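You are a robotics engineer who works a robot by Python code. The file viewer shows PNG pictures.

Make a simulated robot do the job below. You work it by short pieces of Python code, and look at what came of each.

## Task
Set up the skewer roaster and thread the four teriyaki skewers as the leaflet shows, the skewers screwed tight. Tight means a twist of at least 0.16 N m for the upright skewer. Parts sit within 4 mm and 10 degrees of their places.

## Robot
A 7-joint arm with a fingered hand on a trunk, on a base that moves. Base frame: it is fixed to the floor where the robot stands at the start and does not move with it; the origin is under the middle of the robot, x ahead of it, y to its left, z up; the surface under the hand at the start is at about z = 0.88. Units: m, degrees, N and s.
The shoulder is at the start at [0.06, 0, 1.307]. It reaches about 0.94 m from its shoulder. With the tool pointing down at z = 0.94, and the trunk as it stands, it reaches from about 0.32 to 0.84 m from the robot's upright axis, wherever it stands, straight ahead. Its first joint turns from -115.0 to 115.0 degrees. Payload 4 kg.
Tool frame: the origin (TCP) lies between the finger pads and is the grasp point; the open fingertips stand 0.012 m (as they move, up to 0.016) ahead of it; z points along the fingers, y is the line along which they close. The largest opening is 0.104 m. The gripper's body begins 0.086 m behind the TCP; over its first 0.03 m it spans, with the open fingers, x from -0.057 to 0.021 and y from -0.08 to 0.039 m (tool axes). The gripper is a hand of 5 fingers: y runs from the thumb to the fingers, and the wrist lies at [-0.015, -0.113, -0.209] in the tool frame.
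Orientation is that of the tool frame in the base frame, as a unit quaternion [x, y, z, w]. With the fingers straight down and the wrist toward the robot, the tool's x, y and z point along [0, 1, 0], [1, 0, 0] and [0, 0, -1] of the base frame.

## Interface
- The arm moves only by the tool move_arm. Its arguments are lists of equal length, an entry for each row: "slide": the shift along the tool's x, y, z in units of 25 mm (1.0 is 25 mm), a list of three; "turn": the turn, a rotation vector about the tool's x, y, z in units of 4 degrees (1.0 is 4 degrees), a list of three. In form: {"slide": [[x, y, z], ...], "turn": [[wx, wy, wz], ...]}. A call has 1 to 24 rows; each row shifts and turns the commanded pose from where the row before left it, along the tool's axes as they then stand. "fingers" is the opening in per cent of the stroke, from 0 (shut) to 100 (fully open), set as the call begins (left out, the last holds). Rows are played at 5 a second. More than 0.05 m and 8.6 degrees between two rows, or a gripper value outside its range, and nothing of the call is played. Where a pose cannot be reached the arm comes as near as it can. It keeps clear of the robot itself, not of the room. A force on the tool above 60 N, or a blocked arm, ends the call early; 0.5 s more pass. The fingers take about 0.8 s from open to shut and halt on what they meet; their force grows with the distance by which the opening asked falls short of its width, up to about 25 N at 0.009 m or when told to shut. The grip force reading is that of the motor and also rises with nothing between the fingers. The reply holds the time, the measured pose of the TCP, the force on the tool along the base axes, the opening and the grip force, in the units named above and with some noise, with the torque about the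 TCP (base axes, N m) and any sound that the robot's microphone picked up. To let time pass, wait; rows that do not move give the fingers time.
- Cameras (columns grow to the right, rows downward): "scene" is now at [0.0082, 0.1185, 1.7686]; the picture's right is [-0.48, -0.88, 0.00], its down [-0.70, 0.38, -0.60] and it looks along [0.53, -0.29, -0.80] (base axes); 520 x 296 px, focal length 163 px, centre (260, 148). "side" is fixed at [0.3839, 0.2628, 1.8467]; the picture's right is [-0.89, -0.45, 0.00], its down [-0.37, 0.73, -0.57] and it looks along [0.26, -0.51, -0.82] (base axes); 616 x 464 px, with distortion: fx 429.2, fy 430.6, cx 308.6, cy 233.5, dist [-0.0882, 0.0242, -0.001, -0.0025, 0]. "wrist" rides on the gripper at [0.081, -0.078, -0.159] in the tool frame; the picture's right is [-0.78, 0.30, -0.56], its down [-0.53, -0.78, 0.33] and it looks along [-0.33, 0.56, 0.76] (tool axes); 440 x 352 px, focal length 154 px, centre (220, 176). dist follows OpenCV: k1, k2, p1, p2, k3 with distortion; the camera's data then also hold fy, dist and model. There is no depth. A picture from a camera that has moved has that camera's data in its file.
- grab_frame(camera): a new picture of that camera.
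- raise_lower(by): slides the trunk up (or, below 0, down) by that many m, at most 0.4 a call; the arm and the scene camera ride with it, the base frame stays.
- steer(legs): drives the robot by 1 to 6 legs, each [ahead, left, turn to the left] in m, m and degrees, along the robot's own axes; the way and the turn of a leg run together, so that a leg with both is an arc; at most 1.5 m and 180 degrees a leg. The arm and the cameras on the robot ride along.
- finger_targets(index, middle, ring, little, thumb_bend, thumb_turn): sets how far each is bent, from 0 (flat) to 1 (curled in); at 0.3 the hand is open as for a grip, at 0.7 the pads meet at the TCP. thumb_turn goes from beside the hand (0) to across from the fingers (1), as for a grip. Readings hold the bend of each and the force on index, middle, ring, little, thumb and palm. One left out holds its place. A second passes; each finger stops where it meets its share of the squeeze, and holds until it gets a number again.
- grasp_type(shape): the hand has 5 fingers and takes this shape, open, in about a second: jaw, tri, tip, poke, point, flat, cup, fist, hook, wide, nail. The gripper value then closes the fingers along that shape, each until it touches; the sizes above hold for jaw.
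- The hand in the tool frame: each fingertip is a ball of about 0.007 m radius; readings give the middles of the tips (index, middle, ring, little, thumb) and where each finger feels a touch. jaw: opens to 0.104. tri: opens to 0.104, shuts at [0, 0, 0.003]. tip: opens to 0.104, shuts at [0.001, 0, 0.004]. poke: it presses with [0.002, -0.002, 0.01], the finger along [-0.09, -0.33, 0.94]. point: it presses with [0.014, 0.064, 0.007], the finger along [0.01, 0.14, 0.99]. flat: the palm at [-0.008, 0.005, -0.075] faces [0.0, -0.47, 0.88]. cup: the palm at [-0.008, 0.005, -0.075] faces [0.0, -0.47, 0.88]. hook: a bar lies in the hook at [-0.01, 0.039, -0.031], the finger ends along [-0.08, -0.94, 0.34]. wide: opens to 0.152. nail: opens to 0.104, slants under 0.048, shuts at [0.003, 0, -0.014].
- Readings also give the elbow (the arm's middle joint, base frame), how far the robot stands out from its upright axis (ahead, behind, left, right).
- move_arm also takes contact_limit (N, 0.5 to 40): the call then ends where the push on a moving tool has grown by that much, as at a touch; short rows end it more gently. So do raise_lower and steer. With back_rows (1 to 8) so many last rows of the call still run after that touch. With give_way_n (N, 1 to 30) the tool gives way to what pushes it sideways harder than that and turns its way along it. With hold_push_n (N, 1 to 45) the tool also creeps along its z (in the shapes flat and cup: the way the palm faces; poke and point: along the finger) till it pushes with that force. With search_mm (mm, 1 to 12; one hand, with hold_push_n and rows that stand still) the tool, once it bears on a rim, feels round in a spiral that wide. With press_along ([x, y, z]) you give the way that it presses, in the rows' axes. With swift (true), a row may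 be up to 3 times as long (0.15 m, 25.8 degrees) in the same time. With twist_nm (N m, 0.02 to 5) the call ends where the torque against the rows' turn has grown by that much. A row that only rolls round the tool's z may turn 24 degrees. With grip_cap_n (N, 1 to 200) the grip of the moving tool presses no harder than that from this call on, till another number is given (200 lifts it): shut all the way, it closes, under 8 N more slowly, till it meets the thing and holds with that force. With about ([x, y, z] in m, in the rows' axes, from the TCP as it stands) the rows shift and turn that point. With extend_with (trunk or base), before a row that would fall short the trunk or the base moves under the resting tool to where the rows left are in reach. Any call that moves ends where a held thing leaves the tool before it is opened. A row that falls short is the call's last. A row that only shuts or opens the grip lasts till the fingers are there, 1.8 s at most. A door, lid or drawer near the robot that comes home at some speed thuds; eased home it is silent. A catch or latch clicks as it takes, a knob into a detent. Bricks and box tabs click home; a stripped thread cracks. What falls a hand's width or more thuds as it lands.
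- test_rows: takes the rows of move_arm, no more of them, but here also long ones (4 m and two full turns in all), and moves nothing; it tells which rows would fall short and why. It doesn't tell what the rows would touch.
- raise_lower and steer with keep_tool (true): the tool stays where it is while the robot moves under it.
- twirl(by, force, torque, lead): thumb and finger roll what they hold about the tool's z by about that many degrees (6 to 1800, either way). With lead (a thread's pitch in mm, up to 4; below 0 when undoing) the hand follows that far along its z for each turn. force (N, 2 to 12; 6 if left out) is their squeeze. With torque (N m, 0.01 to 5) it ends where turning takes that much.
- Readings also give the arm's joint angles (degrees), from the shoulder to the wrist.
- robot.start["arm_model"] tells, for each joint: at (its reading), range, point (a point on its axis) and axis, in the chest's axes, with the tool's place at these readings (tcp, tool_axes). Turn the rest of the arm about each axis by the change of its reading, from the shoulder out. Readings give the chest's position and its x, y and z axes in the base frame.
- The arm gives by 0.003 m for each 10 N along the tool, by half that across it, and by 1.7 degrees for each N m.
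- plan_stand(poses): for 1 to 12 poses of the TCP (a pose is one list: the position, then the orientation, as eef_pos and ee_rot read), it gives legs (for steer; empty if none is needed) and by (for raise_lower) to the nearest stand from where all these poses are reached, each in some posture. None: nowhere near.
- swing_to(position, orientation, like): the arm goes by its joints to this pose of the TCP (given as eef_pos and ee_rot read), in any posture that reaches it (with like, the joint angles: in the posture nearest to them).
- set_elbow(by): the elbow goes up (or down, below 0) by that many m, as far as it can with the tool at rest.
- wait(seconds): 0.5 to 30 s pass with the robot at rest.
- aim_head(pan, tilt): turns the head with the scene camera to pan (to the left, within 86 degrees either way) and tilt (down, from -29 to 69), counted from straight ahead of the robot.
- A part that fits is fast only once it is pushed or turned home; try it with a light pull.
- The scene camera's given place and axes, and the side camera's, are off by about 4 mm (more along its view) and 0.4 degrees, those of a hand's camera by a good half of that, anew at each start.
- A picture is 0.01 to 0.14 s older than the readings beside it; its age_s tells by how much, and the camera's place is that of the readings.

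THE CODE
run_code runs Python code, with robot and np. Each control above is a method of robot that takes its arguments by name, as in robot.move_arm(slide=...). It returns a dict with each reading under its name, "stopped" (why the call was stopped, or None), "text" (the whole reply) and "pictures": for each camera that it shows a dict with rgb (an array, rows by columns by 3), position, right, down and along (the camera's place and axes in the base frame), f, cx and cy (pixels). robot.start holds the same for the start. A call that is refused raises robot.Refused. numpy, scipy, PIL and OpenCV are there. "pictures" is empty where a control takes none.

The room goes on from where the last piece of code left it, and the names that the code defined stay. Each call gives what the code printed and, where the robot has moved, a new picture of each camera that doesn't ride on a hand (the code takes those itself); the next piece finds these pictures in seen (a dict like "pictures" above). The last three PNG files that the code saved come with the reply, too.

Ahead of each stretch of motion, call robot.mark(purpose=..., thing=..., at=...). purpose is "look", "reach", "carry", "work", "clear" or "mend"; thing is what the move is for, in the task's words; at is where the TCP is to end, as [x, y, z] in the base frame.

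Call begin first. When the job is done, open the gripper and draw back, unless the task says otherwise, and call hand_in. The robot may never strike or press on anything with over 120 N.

Request:
begin()

```text
The code runs in /workdir/runs/start0.
time_s: 0.0
eef_pos: [0.5808, 0.1251, 1.1726]
ee_rot: [0.707, 0.707, 0.0, -0.001]
ft_force: [0.5, 0.0, 0.2]
moment: [-0.01, 0.0, -0.01]
width: 0.1036
gripper_force: 0.0
shape: jaw
bend: [0.3, 0.3, 0.3, 0.3, 0.3, 0.97]
finger forces: [0.1, 0.0, 0.1, 0.1, 0.0, 0.0]
fingertips: [[0.0061, 0.0581, 0.0034], [-0.0105, 0.0585, 0.0036], [-0.0282, 0.0596, -0.0001], [-0.0432, 0.0569, -0.0188], [-0.0005, -0.0595, 0.0016]]
joint angles: [-27.9, 28.2, -16.0, 104.8, -9.9, 12.4, 25.2]
elbow: [0.2075, 0.075, 1.6149]
trunk travel left (down, up): [-0.887, 0.103]
robot x, y, heading: [-0.0009, 0.0024, 0.0]
stands out: [0.657, 0.276, 0.276, 0.276]
chest position: [0.0025, 0.0006, 1.3066]
chest axes: [[1.0, 0.0, -0.0014], [0.0, 1.0, -0.0011], [0.0014, 0.0011, 1.0]]
head pan, tilt: [-28.9, 52.8]
at 0 s; pictures: scene, side
```

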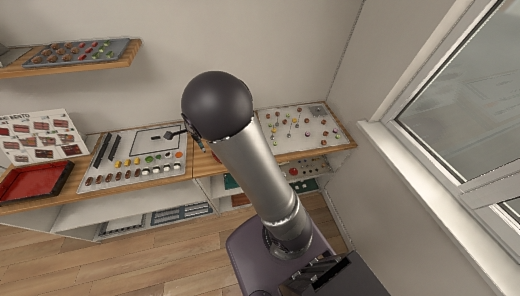

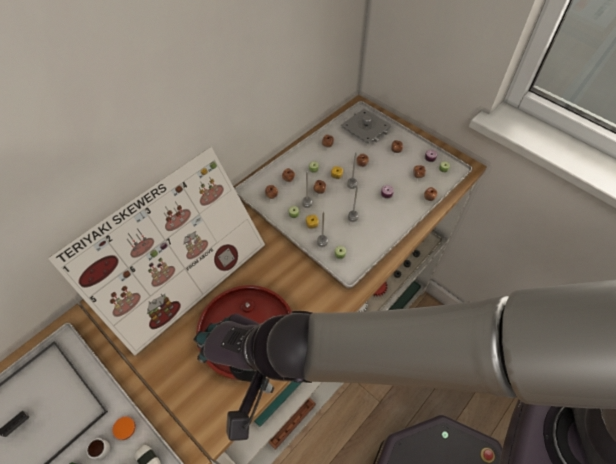

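```python
from PIL import Image
import cv2, json
print(robot.start.keys())
for k,v in robot.start.items():
    if k not in ('pictures','text'): print(k, v)
def save(img,name,s=1,box=None):
    im=Image.fromarray(img)
    if box: im=im.crop(box)
    if s!=1: im=im.resize((int(im.width*s),int(im.height*s)),Image.LANCZOS)
    im.save(name)
r=robot.grab_frame(camera='wrist')
print(r.keys())
w=r['pictures']['wrist']
print({k:v for k,v in w.items() if k!='rgb'})
save(w['rgb'],'w.png',3)
s=robot.grab_frame(camera='side')['pictures']['side']
print({k:v for k,v in s.items() if k!='rgb'})
save(s['rgb'],'s1.png',6,(40,140,280,370))
save(s['rgb'],'s2.png',5,(225,85,495,300))
```

```text
dict_keys(['stopped', 'text', 'time_s', 'eef_pos', 'ee_rot', 'ft_force', 'moment', 'width', 'gripper_force', 'shape', 'bend', 'finger forces', 'fingertips', 'joint angles', 'elbow', 'trunk travel left (down, up)', 'robot x, y, heading', 'stands out', 'chest position', 'chest axes', 'head pan, tilt', 'pictures', 'arm_model'])
stopped None
time_s 0.0
eef_pos [0.5808, 0.1251, 1.1726]
ee_rot [0.707, 0.707, 0.0, -0.001]
ft_force [0.5, 0.0, 0.2]
moment [-0.01, 0.0, -0.01]
width 0.1036
gripper_force 0.0
shape jaw
bend [0.3, 0.3, 0.3, 0.3, 0.3, 0.97]
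finger forces [0.1, 0.0, 0.1, 0.1, 0.0, 0.0]
fingertips [[0.0061, 0.0581, 0.0034], [-0.0105, 0.0585, 0.0036], [-0.0282, 0.0596, -0.0001], [-0.0432, 0.0569, -0.0188], [-0.0005, -0.0595, 0.0016]]
joint angles [-27.9, 28.2, -16.0, 104.8, -9.9, 12.4, 25.2]
elbow [0.2075, 0.075, 1.6149]
trunk travel left (down, up) [-0.887, 0.103]
robot x, y, heading [-0.0009, 0.0024, 0.0]
stands out [0.657, 0.276, 0.276, 0.276]
chest position [0.0025, 0.0006, 1.3066]
chest axes [[1.0, 0.0, -0.0014], [0.0, 1.0, -0.0011], [0.0014, 0.0011, 1.0]]
head pan, tilt [-28.9, 52.8]
arm_model {'at': [-27.94, 28.17, -16.05, 104.75, -9.91, 12.35, 25.19], 'range': [[-112.0, 112.0], [-18.0, 155.0], [-147.0, 147.0], [2.0, 152.0], [-164.0, 164.0], [-115.0, 115.0], [-172.0, 172.0]], 'point': [[0.0583, -0.0013, -0.0998], [0.0582, -0.0014, 0.0002], [0.1018, 0.0217, 0.0928], [0.2037, 0.0757, 0.309], [0.287, 0.086, 0.2349], [0.464, 0.1079, 0.0773], [0.5063, 0.108, 0.0214]], 'axis': [[0.0014, 0.0011, -1.0], [-0.4685, 0.8834, 0.0003], [0.4159, 0.2203, 0.8823], [-0.2348, 0.9633, -0.1298], [0.7437, 0.0921, -0.6621], [-0.3391, 0.9056, -0.2549], [0.6032, 0.0013, -0.7976]], 'slides': [False, False, False, False, False, False, False], 'tcp': [0.5779, 0.1232, -0.1317], 'tool_axes': [[0.0005, 1.0, 0.002], [1.0, -0.0005, 0.0018], [0.0018, 0.002, -1.0]]}
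dict_keys(['stopped', 'text', 'taken', 'pictures'])
{'position': array([0.5019, 0.2075, 1.3332]), 'right': array([ 0.2963, -0.7765,  0.5562]), 'down': array([-0.7767, -0.5348, -0.3328]), 'along': array([ 0.5558, -0.3334, -0.7615]), 'f': 154.3, 'cx': 220.0, 'cy': 176.0, 'age_s': 0.046}
{'position': array([0.3839, 0.2628, 1.8467]), 'right': array([-0.8933, -0.4494,  0.    ]), 'down': array([-0.3682,  0.7319, -0.5734]), 'along': array([ 0.2577, -0.5123, -0.8193]), 'f': 429.2, 'cx': 308.6, 'cy': 233.5, 'fy': 430.6, 'dist': array([-0.0882,  0.0242, -0.001 , -0.0025,  0.    ]), 'model': 'radial', 'age_s': 0.04}
at 0 s; pictures: w.png, s1.png, s2.png
```

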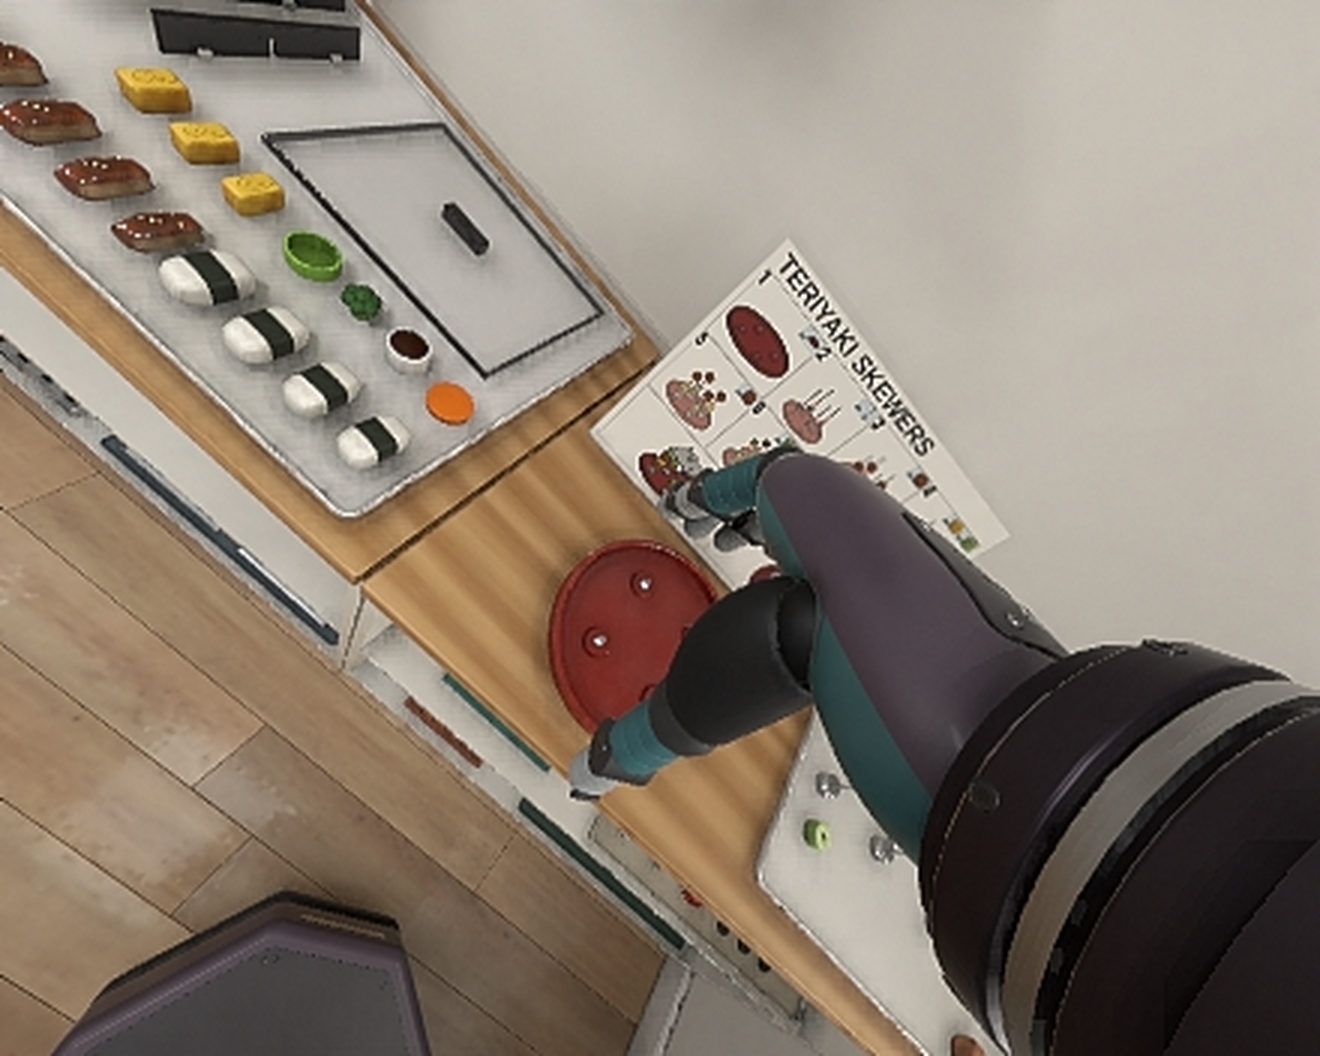

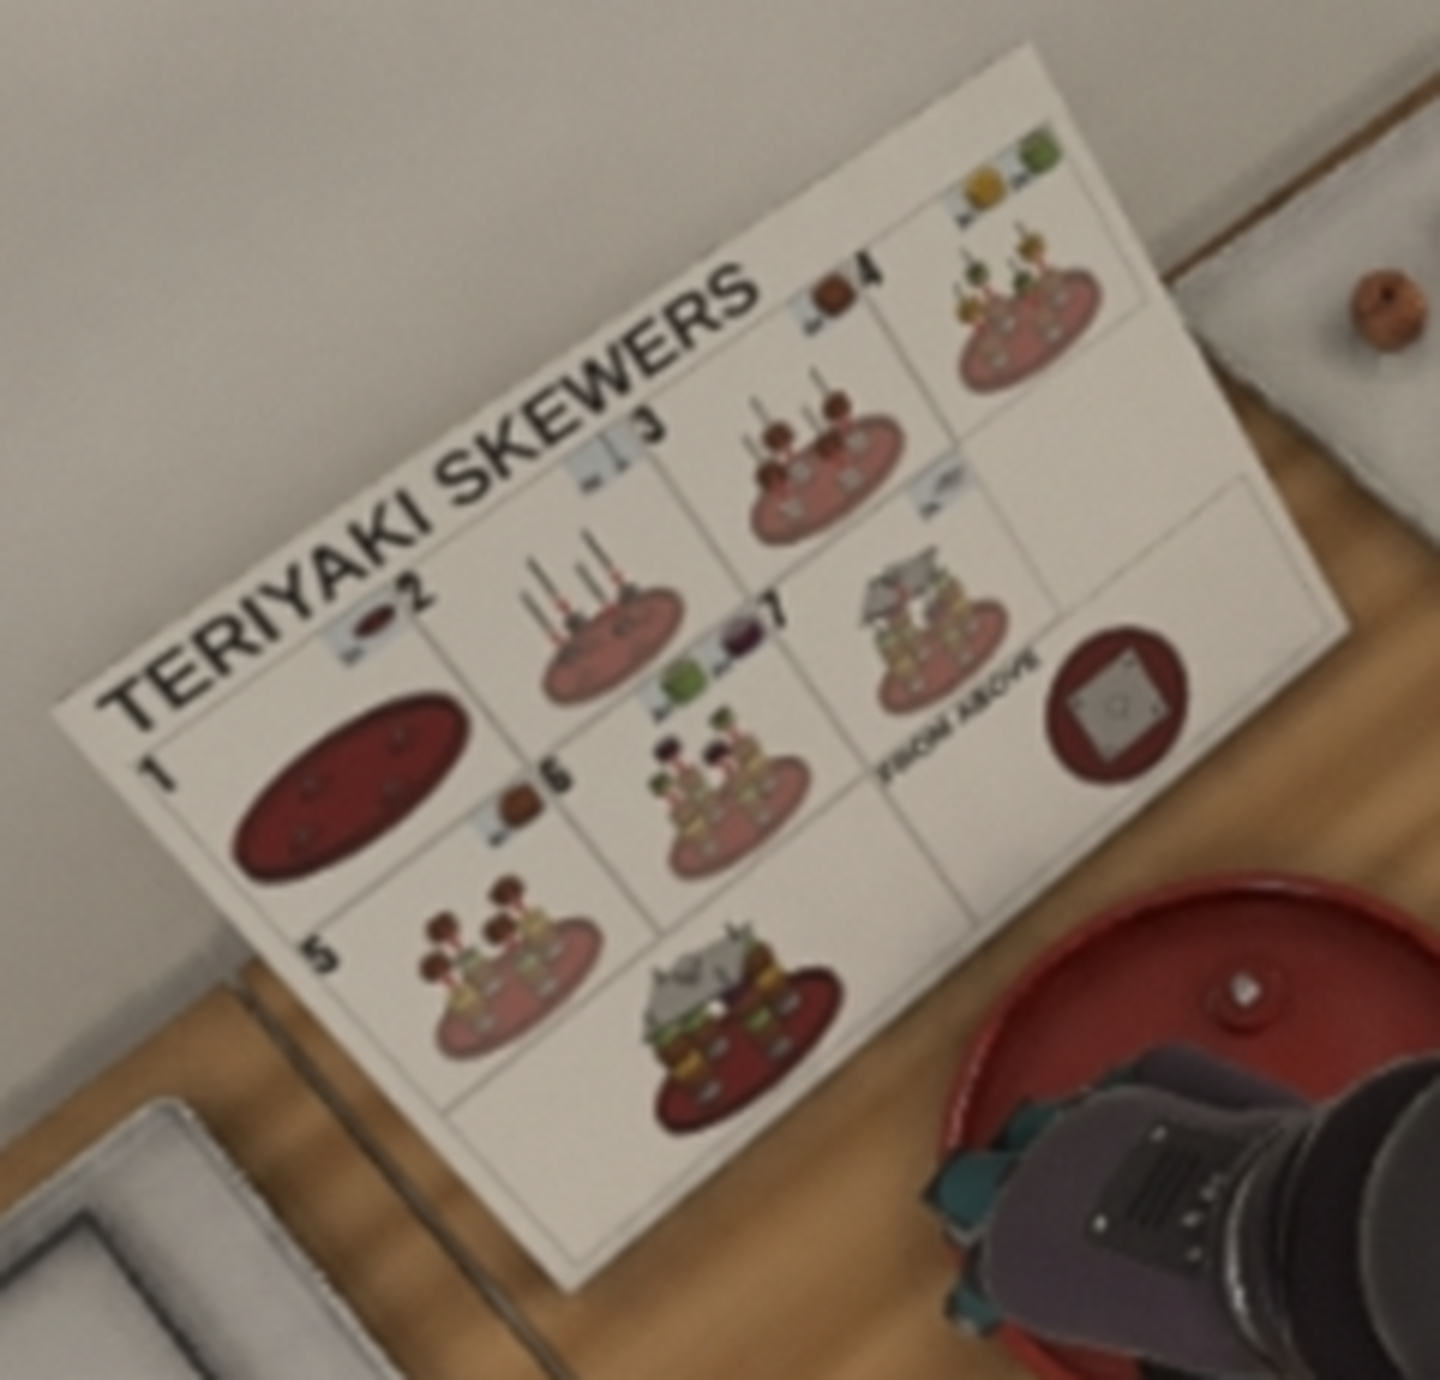

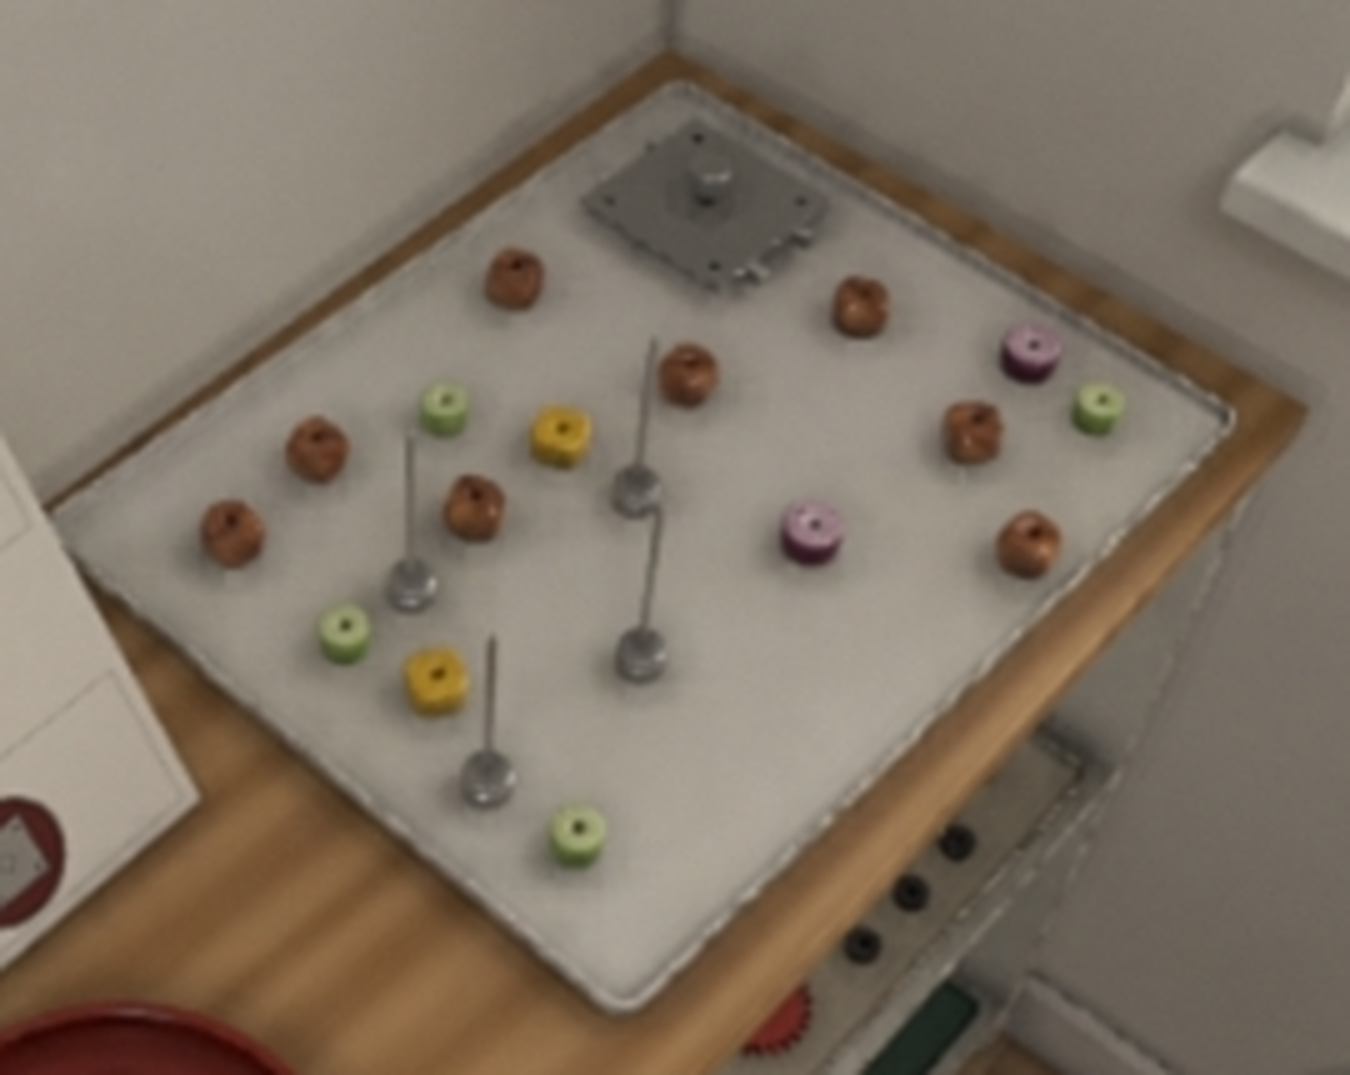

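```python
from scipy.spatial.transform import Rotation as Rot
import time
def grab(cam,n=1):
    acc=None
    for i in range(n):
        p=robot.grab_frame(camera=cam)['pictures'][cam]
        a=p['rgb'].astype(np.float32)
        acc=a if acc is None else acc+a
    p=dict(p); p['f32']=acc/n; p['rgb']=np.clip(acc/n+0.5,0,255).astype(np.uint8)
    return p
def Kof(p): return np.array([[p['f'],0,p['cx']],[0,p.get('fy',p['f']),p['cy']],[0,0,1.]])
def Rof(p): return np.array([p['right'],p['down'],p['along']],float)
def proj(p,X):
    X=np.atleast_2d(np.array(X,float)); c=(X-np.array(p['position']))@Rof(p).T
    x=c[:,0]/c[:,2]; y=c[:,1]/c[:,2]
    if 'dist' in p:
        k1,k2,p1,p2,k3=p['dist']; r2=x*x+y*y; d=1+k1*r2+k2*r2*r2+k3*r2**3
        x,y=x*d+2*p1*x*y+p2*(r2+2*x*x), y*d+p1*(r2+2*y*y)+2*p2*x*y
    return np.stack([x*p['f']+p['cx'],y*p.get('fy',p['f'])+p['cy']],1)
def ray(p,uv):
    uv=np.atleast_2d(np.array(uv,float))
    n=cv2.undistortPoints(uv.reshape(-1,1,2),Kof(p),np.array(p.get('dist',np.zeros(5)),float)).reshape(-1,2)
    d=np.c_[n,np.ones(len(n))]@Rof(p)
    return d/np.linalg.norm(d,axis=1,keepdims=True)
def onz(p,uv,z):
    d=ray(p,uv); o=np.array(p['position']); return o+d*((z-o[2])/d[:,2])[:,None]
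t=time.time()
S0=grab('side',30); W0=grab('wrist',20); C0=grab('scene',20)
print(time.time()-t)
q=np.float32([[40+52/6,140+712/6],[40+1031/6,140+42/6],[40+1352/6,140+630/6],[40+571/6,140+1294/6]])-0.5
H=cv2.getPerspectiveTransform(q,np.float32([[0,0],[1500,0],[1500,1000],[0,1000]]))
im=cv2.warpPerspective(S0['f32'],H,(1500,1000),flags=cv2.INTER_LANCZOS4)
bl=cv2.GaussianBlur(im,(0,0),7)
save(np.clip((im+1.2*(im-bl))*1.3,0,255).astype(np.uint8),'l.png')
save(C0['rgb'],'c.png',3)
print({k:v for k,v in C0.items() if k not in('rgb','f32')})
```

```text
17.529268980026245
{'position': array([0.0082, 0.1185, 1.7686]), 'right': array([-0.4836, -0.8753,  0.0016]), 'down': array([-0.6976,  0.3844, -0.6046]), 'along': array([ 0.5286, -0.2936, -0.7965]), 'f': 163.4, 'cx': 260.0, 'cy': 148.0, 'age_s': 0.018}
at 0 s; pictures: l.png, c.png
```

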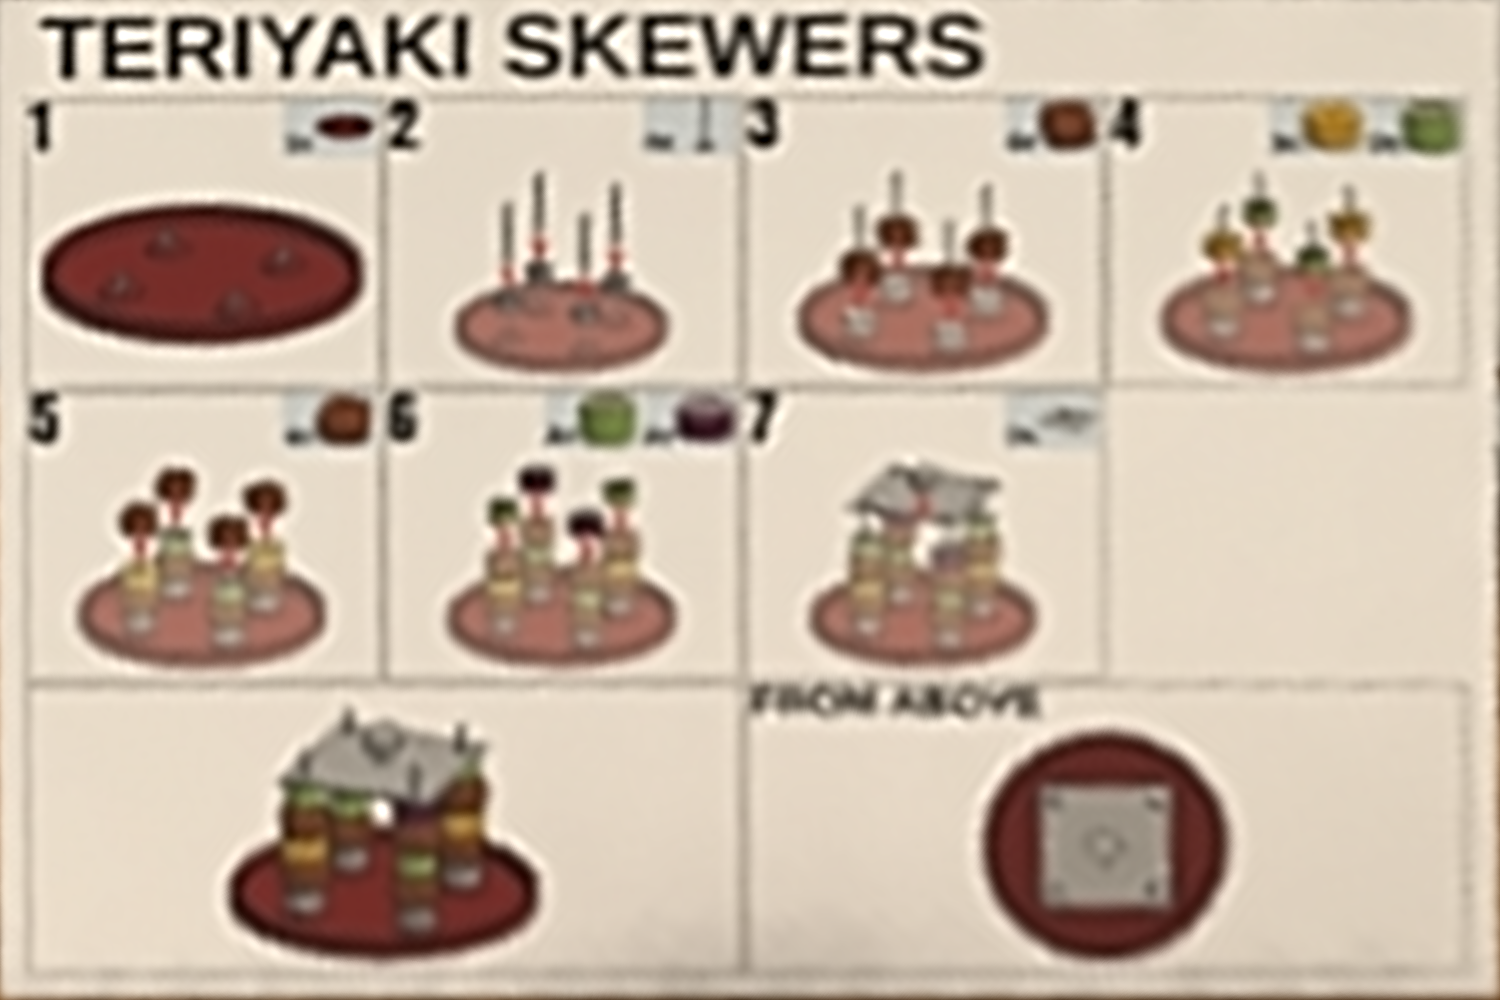

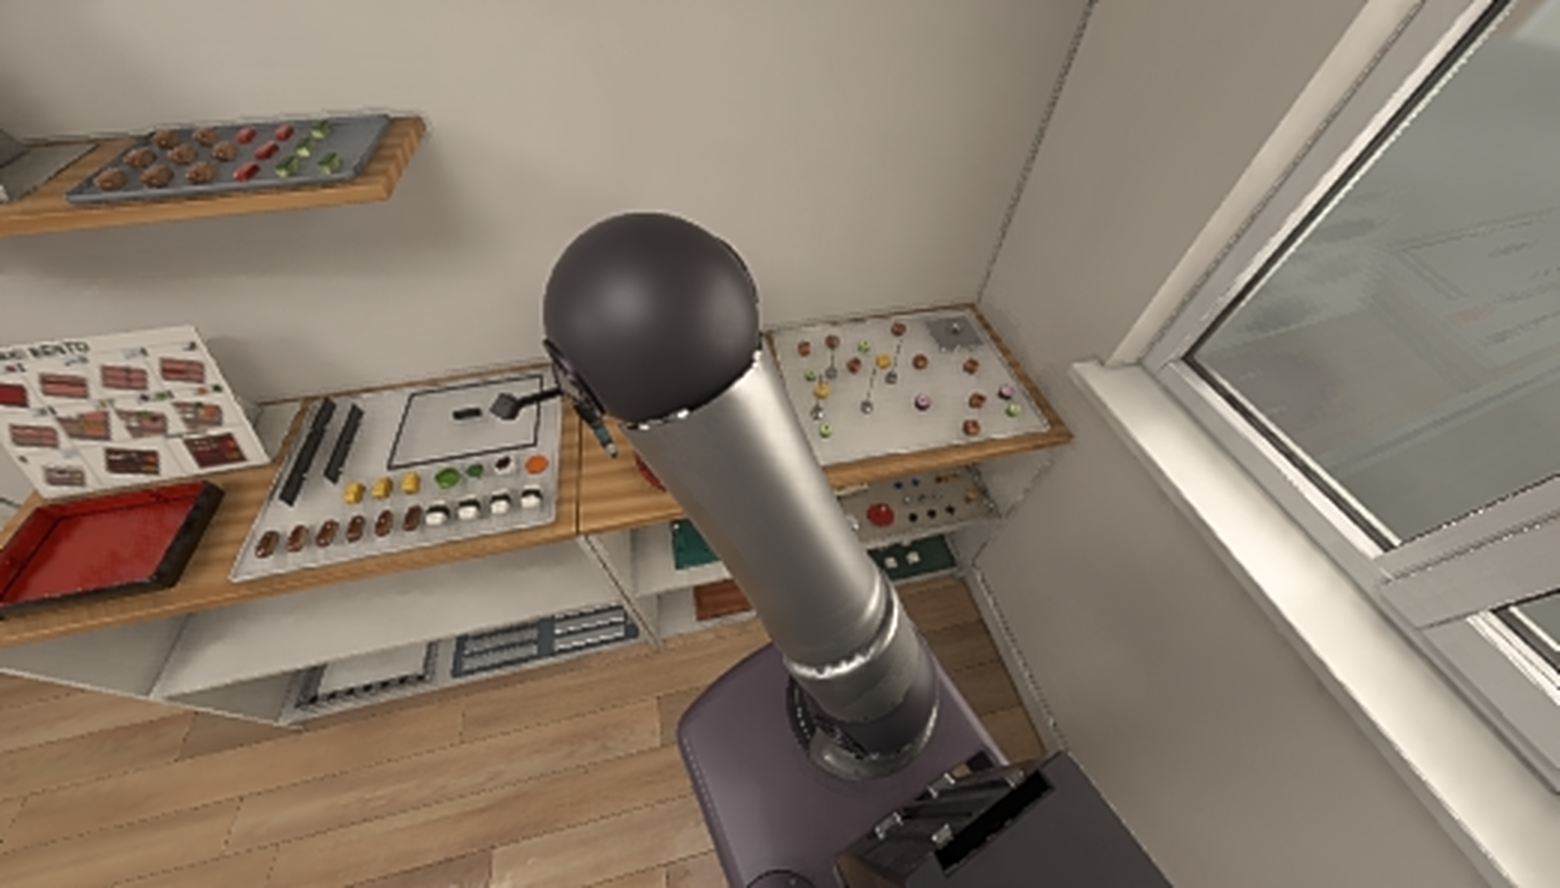

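```python
np.set_printoptions(precision=4,suppress=True,linewidth=150)
def crop(p,box,s,name,gain=1.0,marks=None):
    x0,y0,x1,y1=box
    M=np.array([[s,0,(-x0+0.5)*s-0.5],[0,s,(-y0+0.5)*s-0.5]],float)
    im=cv2.warpAffine(p.get('f32',p['rgb'].astype(np.float32)),M,(int((x1-x0)*s),int((y1-y0)*s)),flags=cv2.INTER_LANCZOS4)
    im=np.clip(im*gain,0,255).astype(np.uint8).copy()
    if marks is not None:
        for u,v in marks:
            cv2.drawMarker(im,(int(round((u-x0)*s)),int(round((v-y0)*s))),(0,255,255),cv2.MARKER_CROSS,10,1)
    save(im,name)
def ortho(p,xr,yr,z,res,name=None,gain=1.2,grid=0.05):
    xs=np.arange(xr[1],xr[0],-res); ys=np.arange(yr[1],yr[0],-res)
    Y,X=np.meshgrid(ys,xs)
    uv=proj(p,np.c_[X.ravel(),Y.ravel(),np.full(X.size,z)])-0.5
    im=cv2.remap(p.get('f32',p['rgb'].astype(np.float32)),uv[:,0].reshape(X.shape).astype(np.float32),uv[:,1].reshape(X.shape).astype(np.float32),cv2.INTER_CUBIC)
    im=np.clip(im*gain,0,255).astype(np.uint8).copy()
    if grid:
        for x in np.arange(np.ceil(xr[0]/grid)*grid,xr[1],grid):
            r=int(round((xr[1]-x)/res)); cv2.line(im,(0,r),(15,r),(0,255,255),1); cv2.putText(im,'%.2f'%x,(16,r+4),0,0.45,(0,255,255),1)
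            for y in np.arange(np.ceil(yr[0]/grid)*grid,yr[1],grid):
                c=int(round((yr[1]-y)/res)); cv2.drawMarker(im,(c,r),(0,255,255),cv2.MARKER_CROSS,5,1)
        for y in np.arange(np.ceil(yr[0]/grid)*grid,yr[1],grid):
            c=int(round((yr[1]-y)/res)); cv2.putText(im,'%.2f'%y,(c-18,14),0,0.45,(0,255,255),1)
    if name: save(im,name)
    return im
ortho(S0,(0.1,0.95),(-0.75,0.4),0.88,0.0008,'o1.png')
ortho(C0,(0.1,0.95),(-0.75,0.4),0.88,0.0008,'o2.png')
crop(S0,(255,140,385,270),10,'s3.png',1.3)
```

```text
at 0 s; pictures: o1.png, o2.png, s3.png
```

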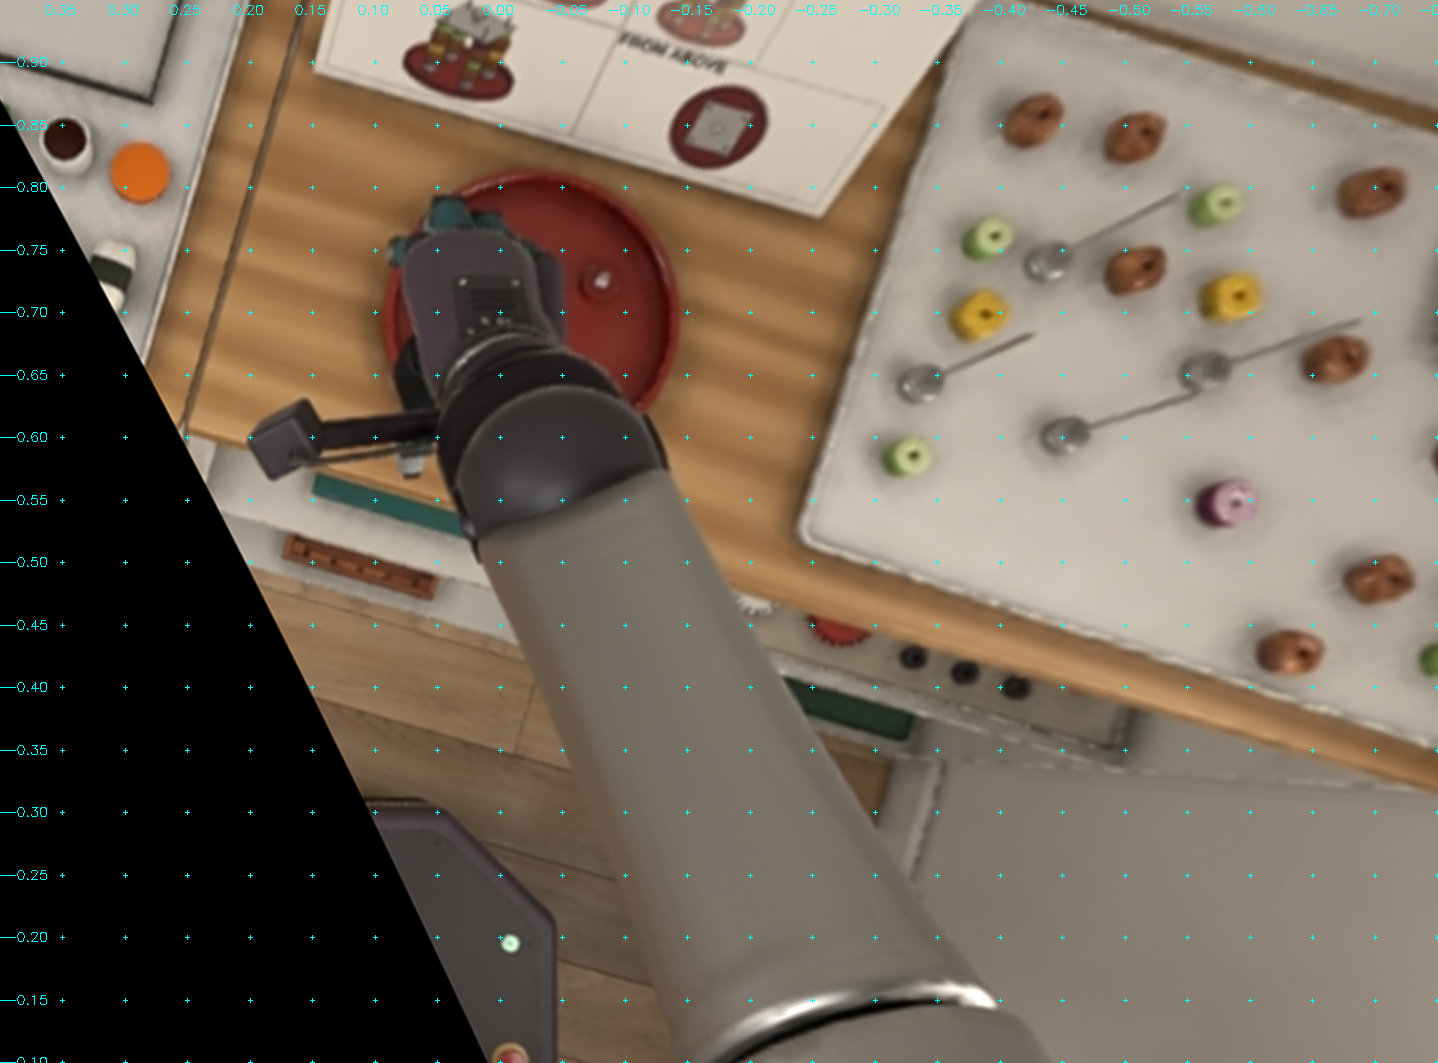

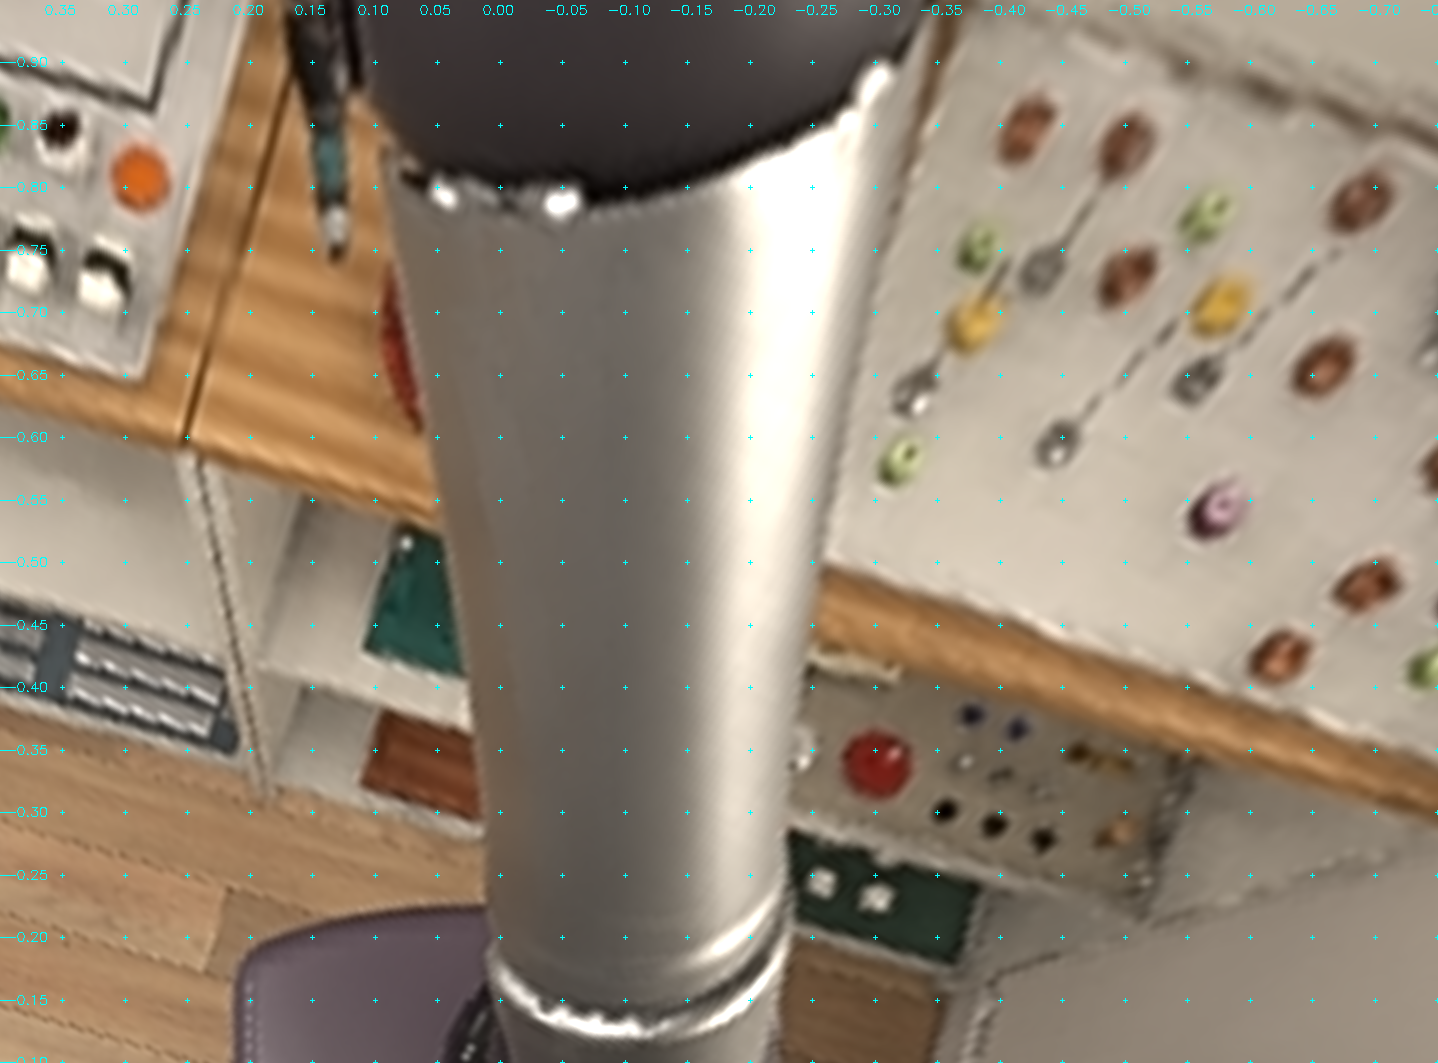

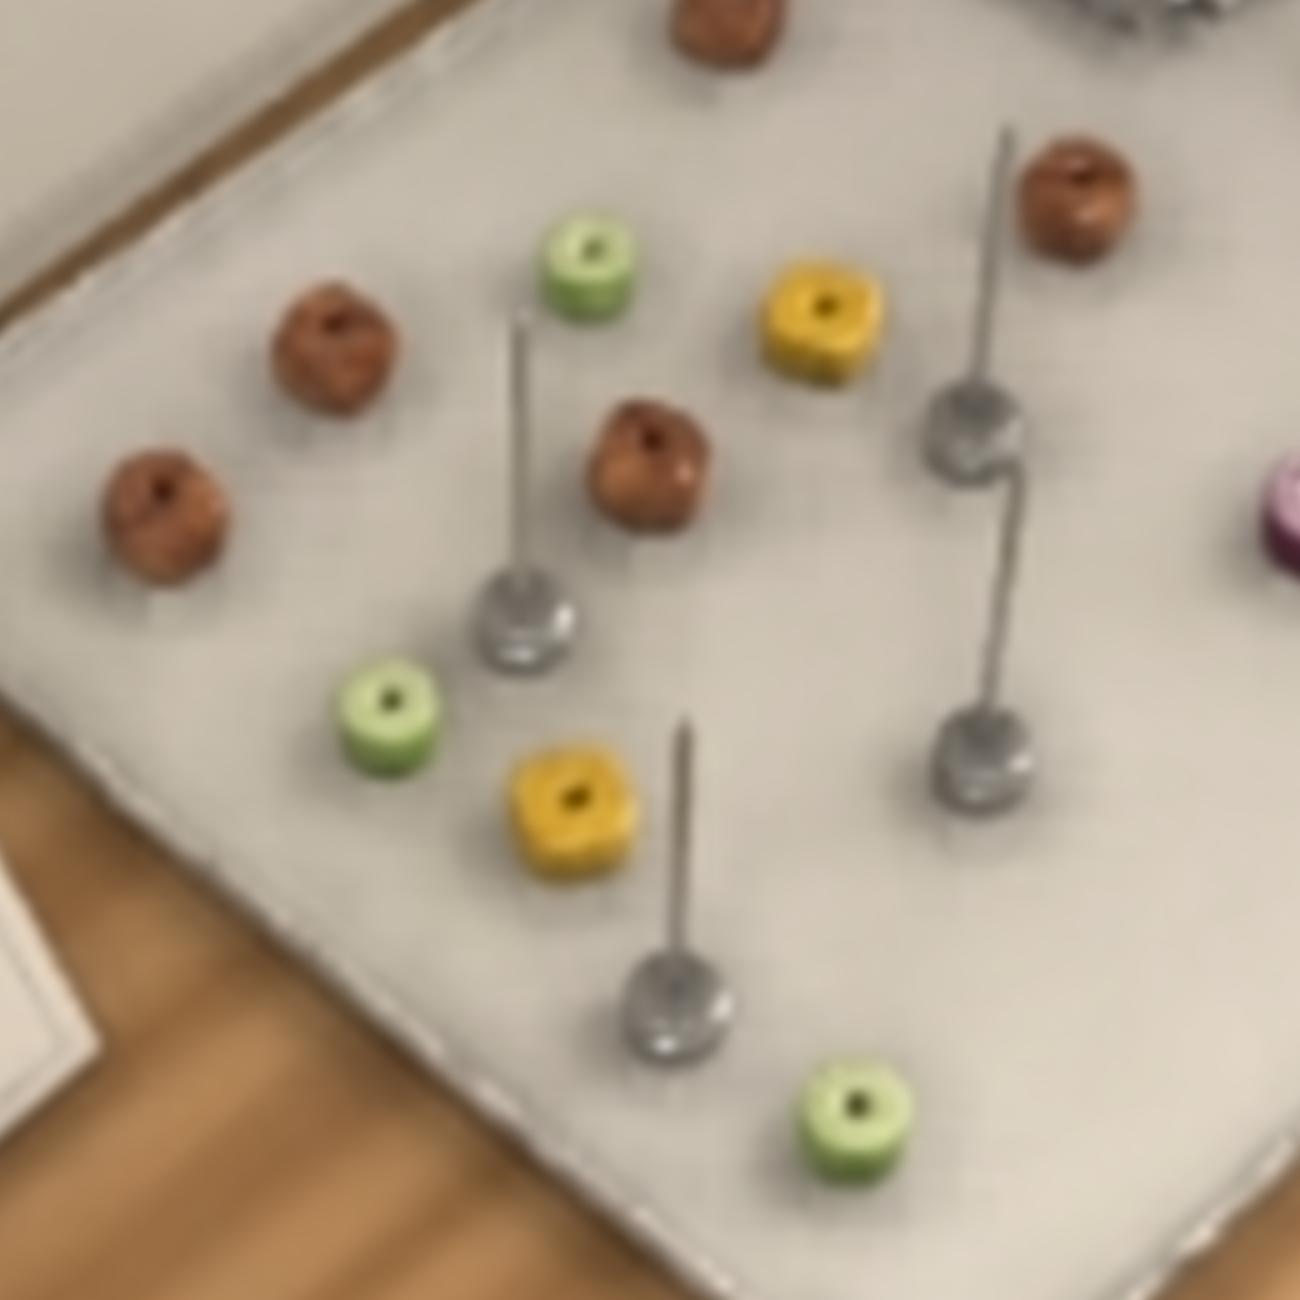

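```python
def tri(obs):
    A=np.zeros((3,3)); b=np.zeros(3); rs=[]
    for p,uv in obs:
        d=ray(p,uv)[0]; o=np.array(p['position']); P=np.eye(3)-np.outer(d,d); A+=P; b+=P@o; rs.append((P,o))
    X=np.linalg.solve(A,b); return X,[round(float(np.linalg.norm(P@(X-o))),4) for P,o in rs]
crop(C0,(250,95,360,160),13,'c2.png',1.1)
crop(S0,(330,95,470,215),10,'s4.png',1.3)
crop(W0,(170,165,330,310),8,'w2.png',1.3)
```

```text
at 0 s; pictures: c2.png, s4.png, w2.png
```

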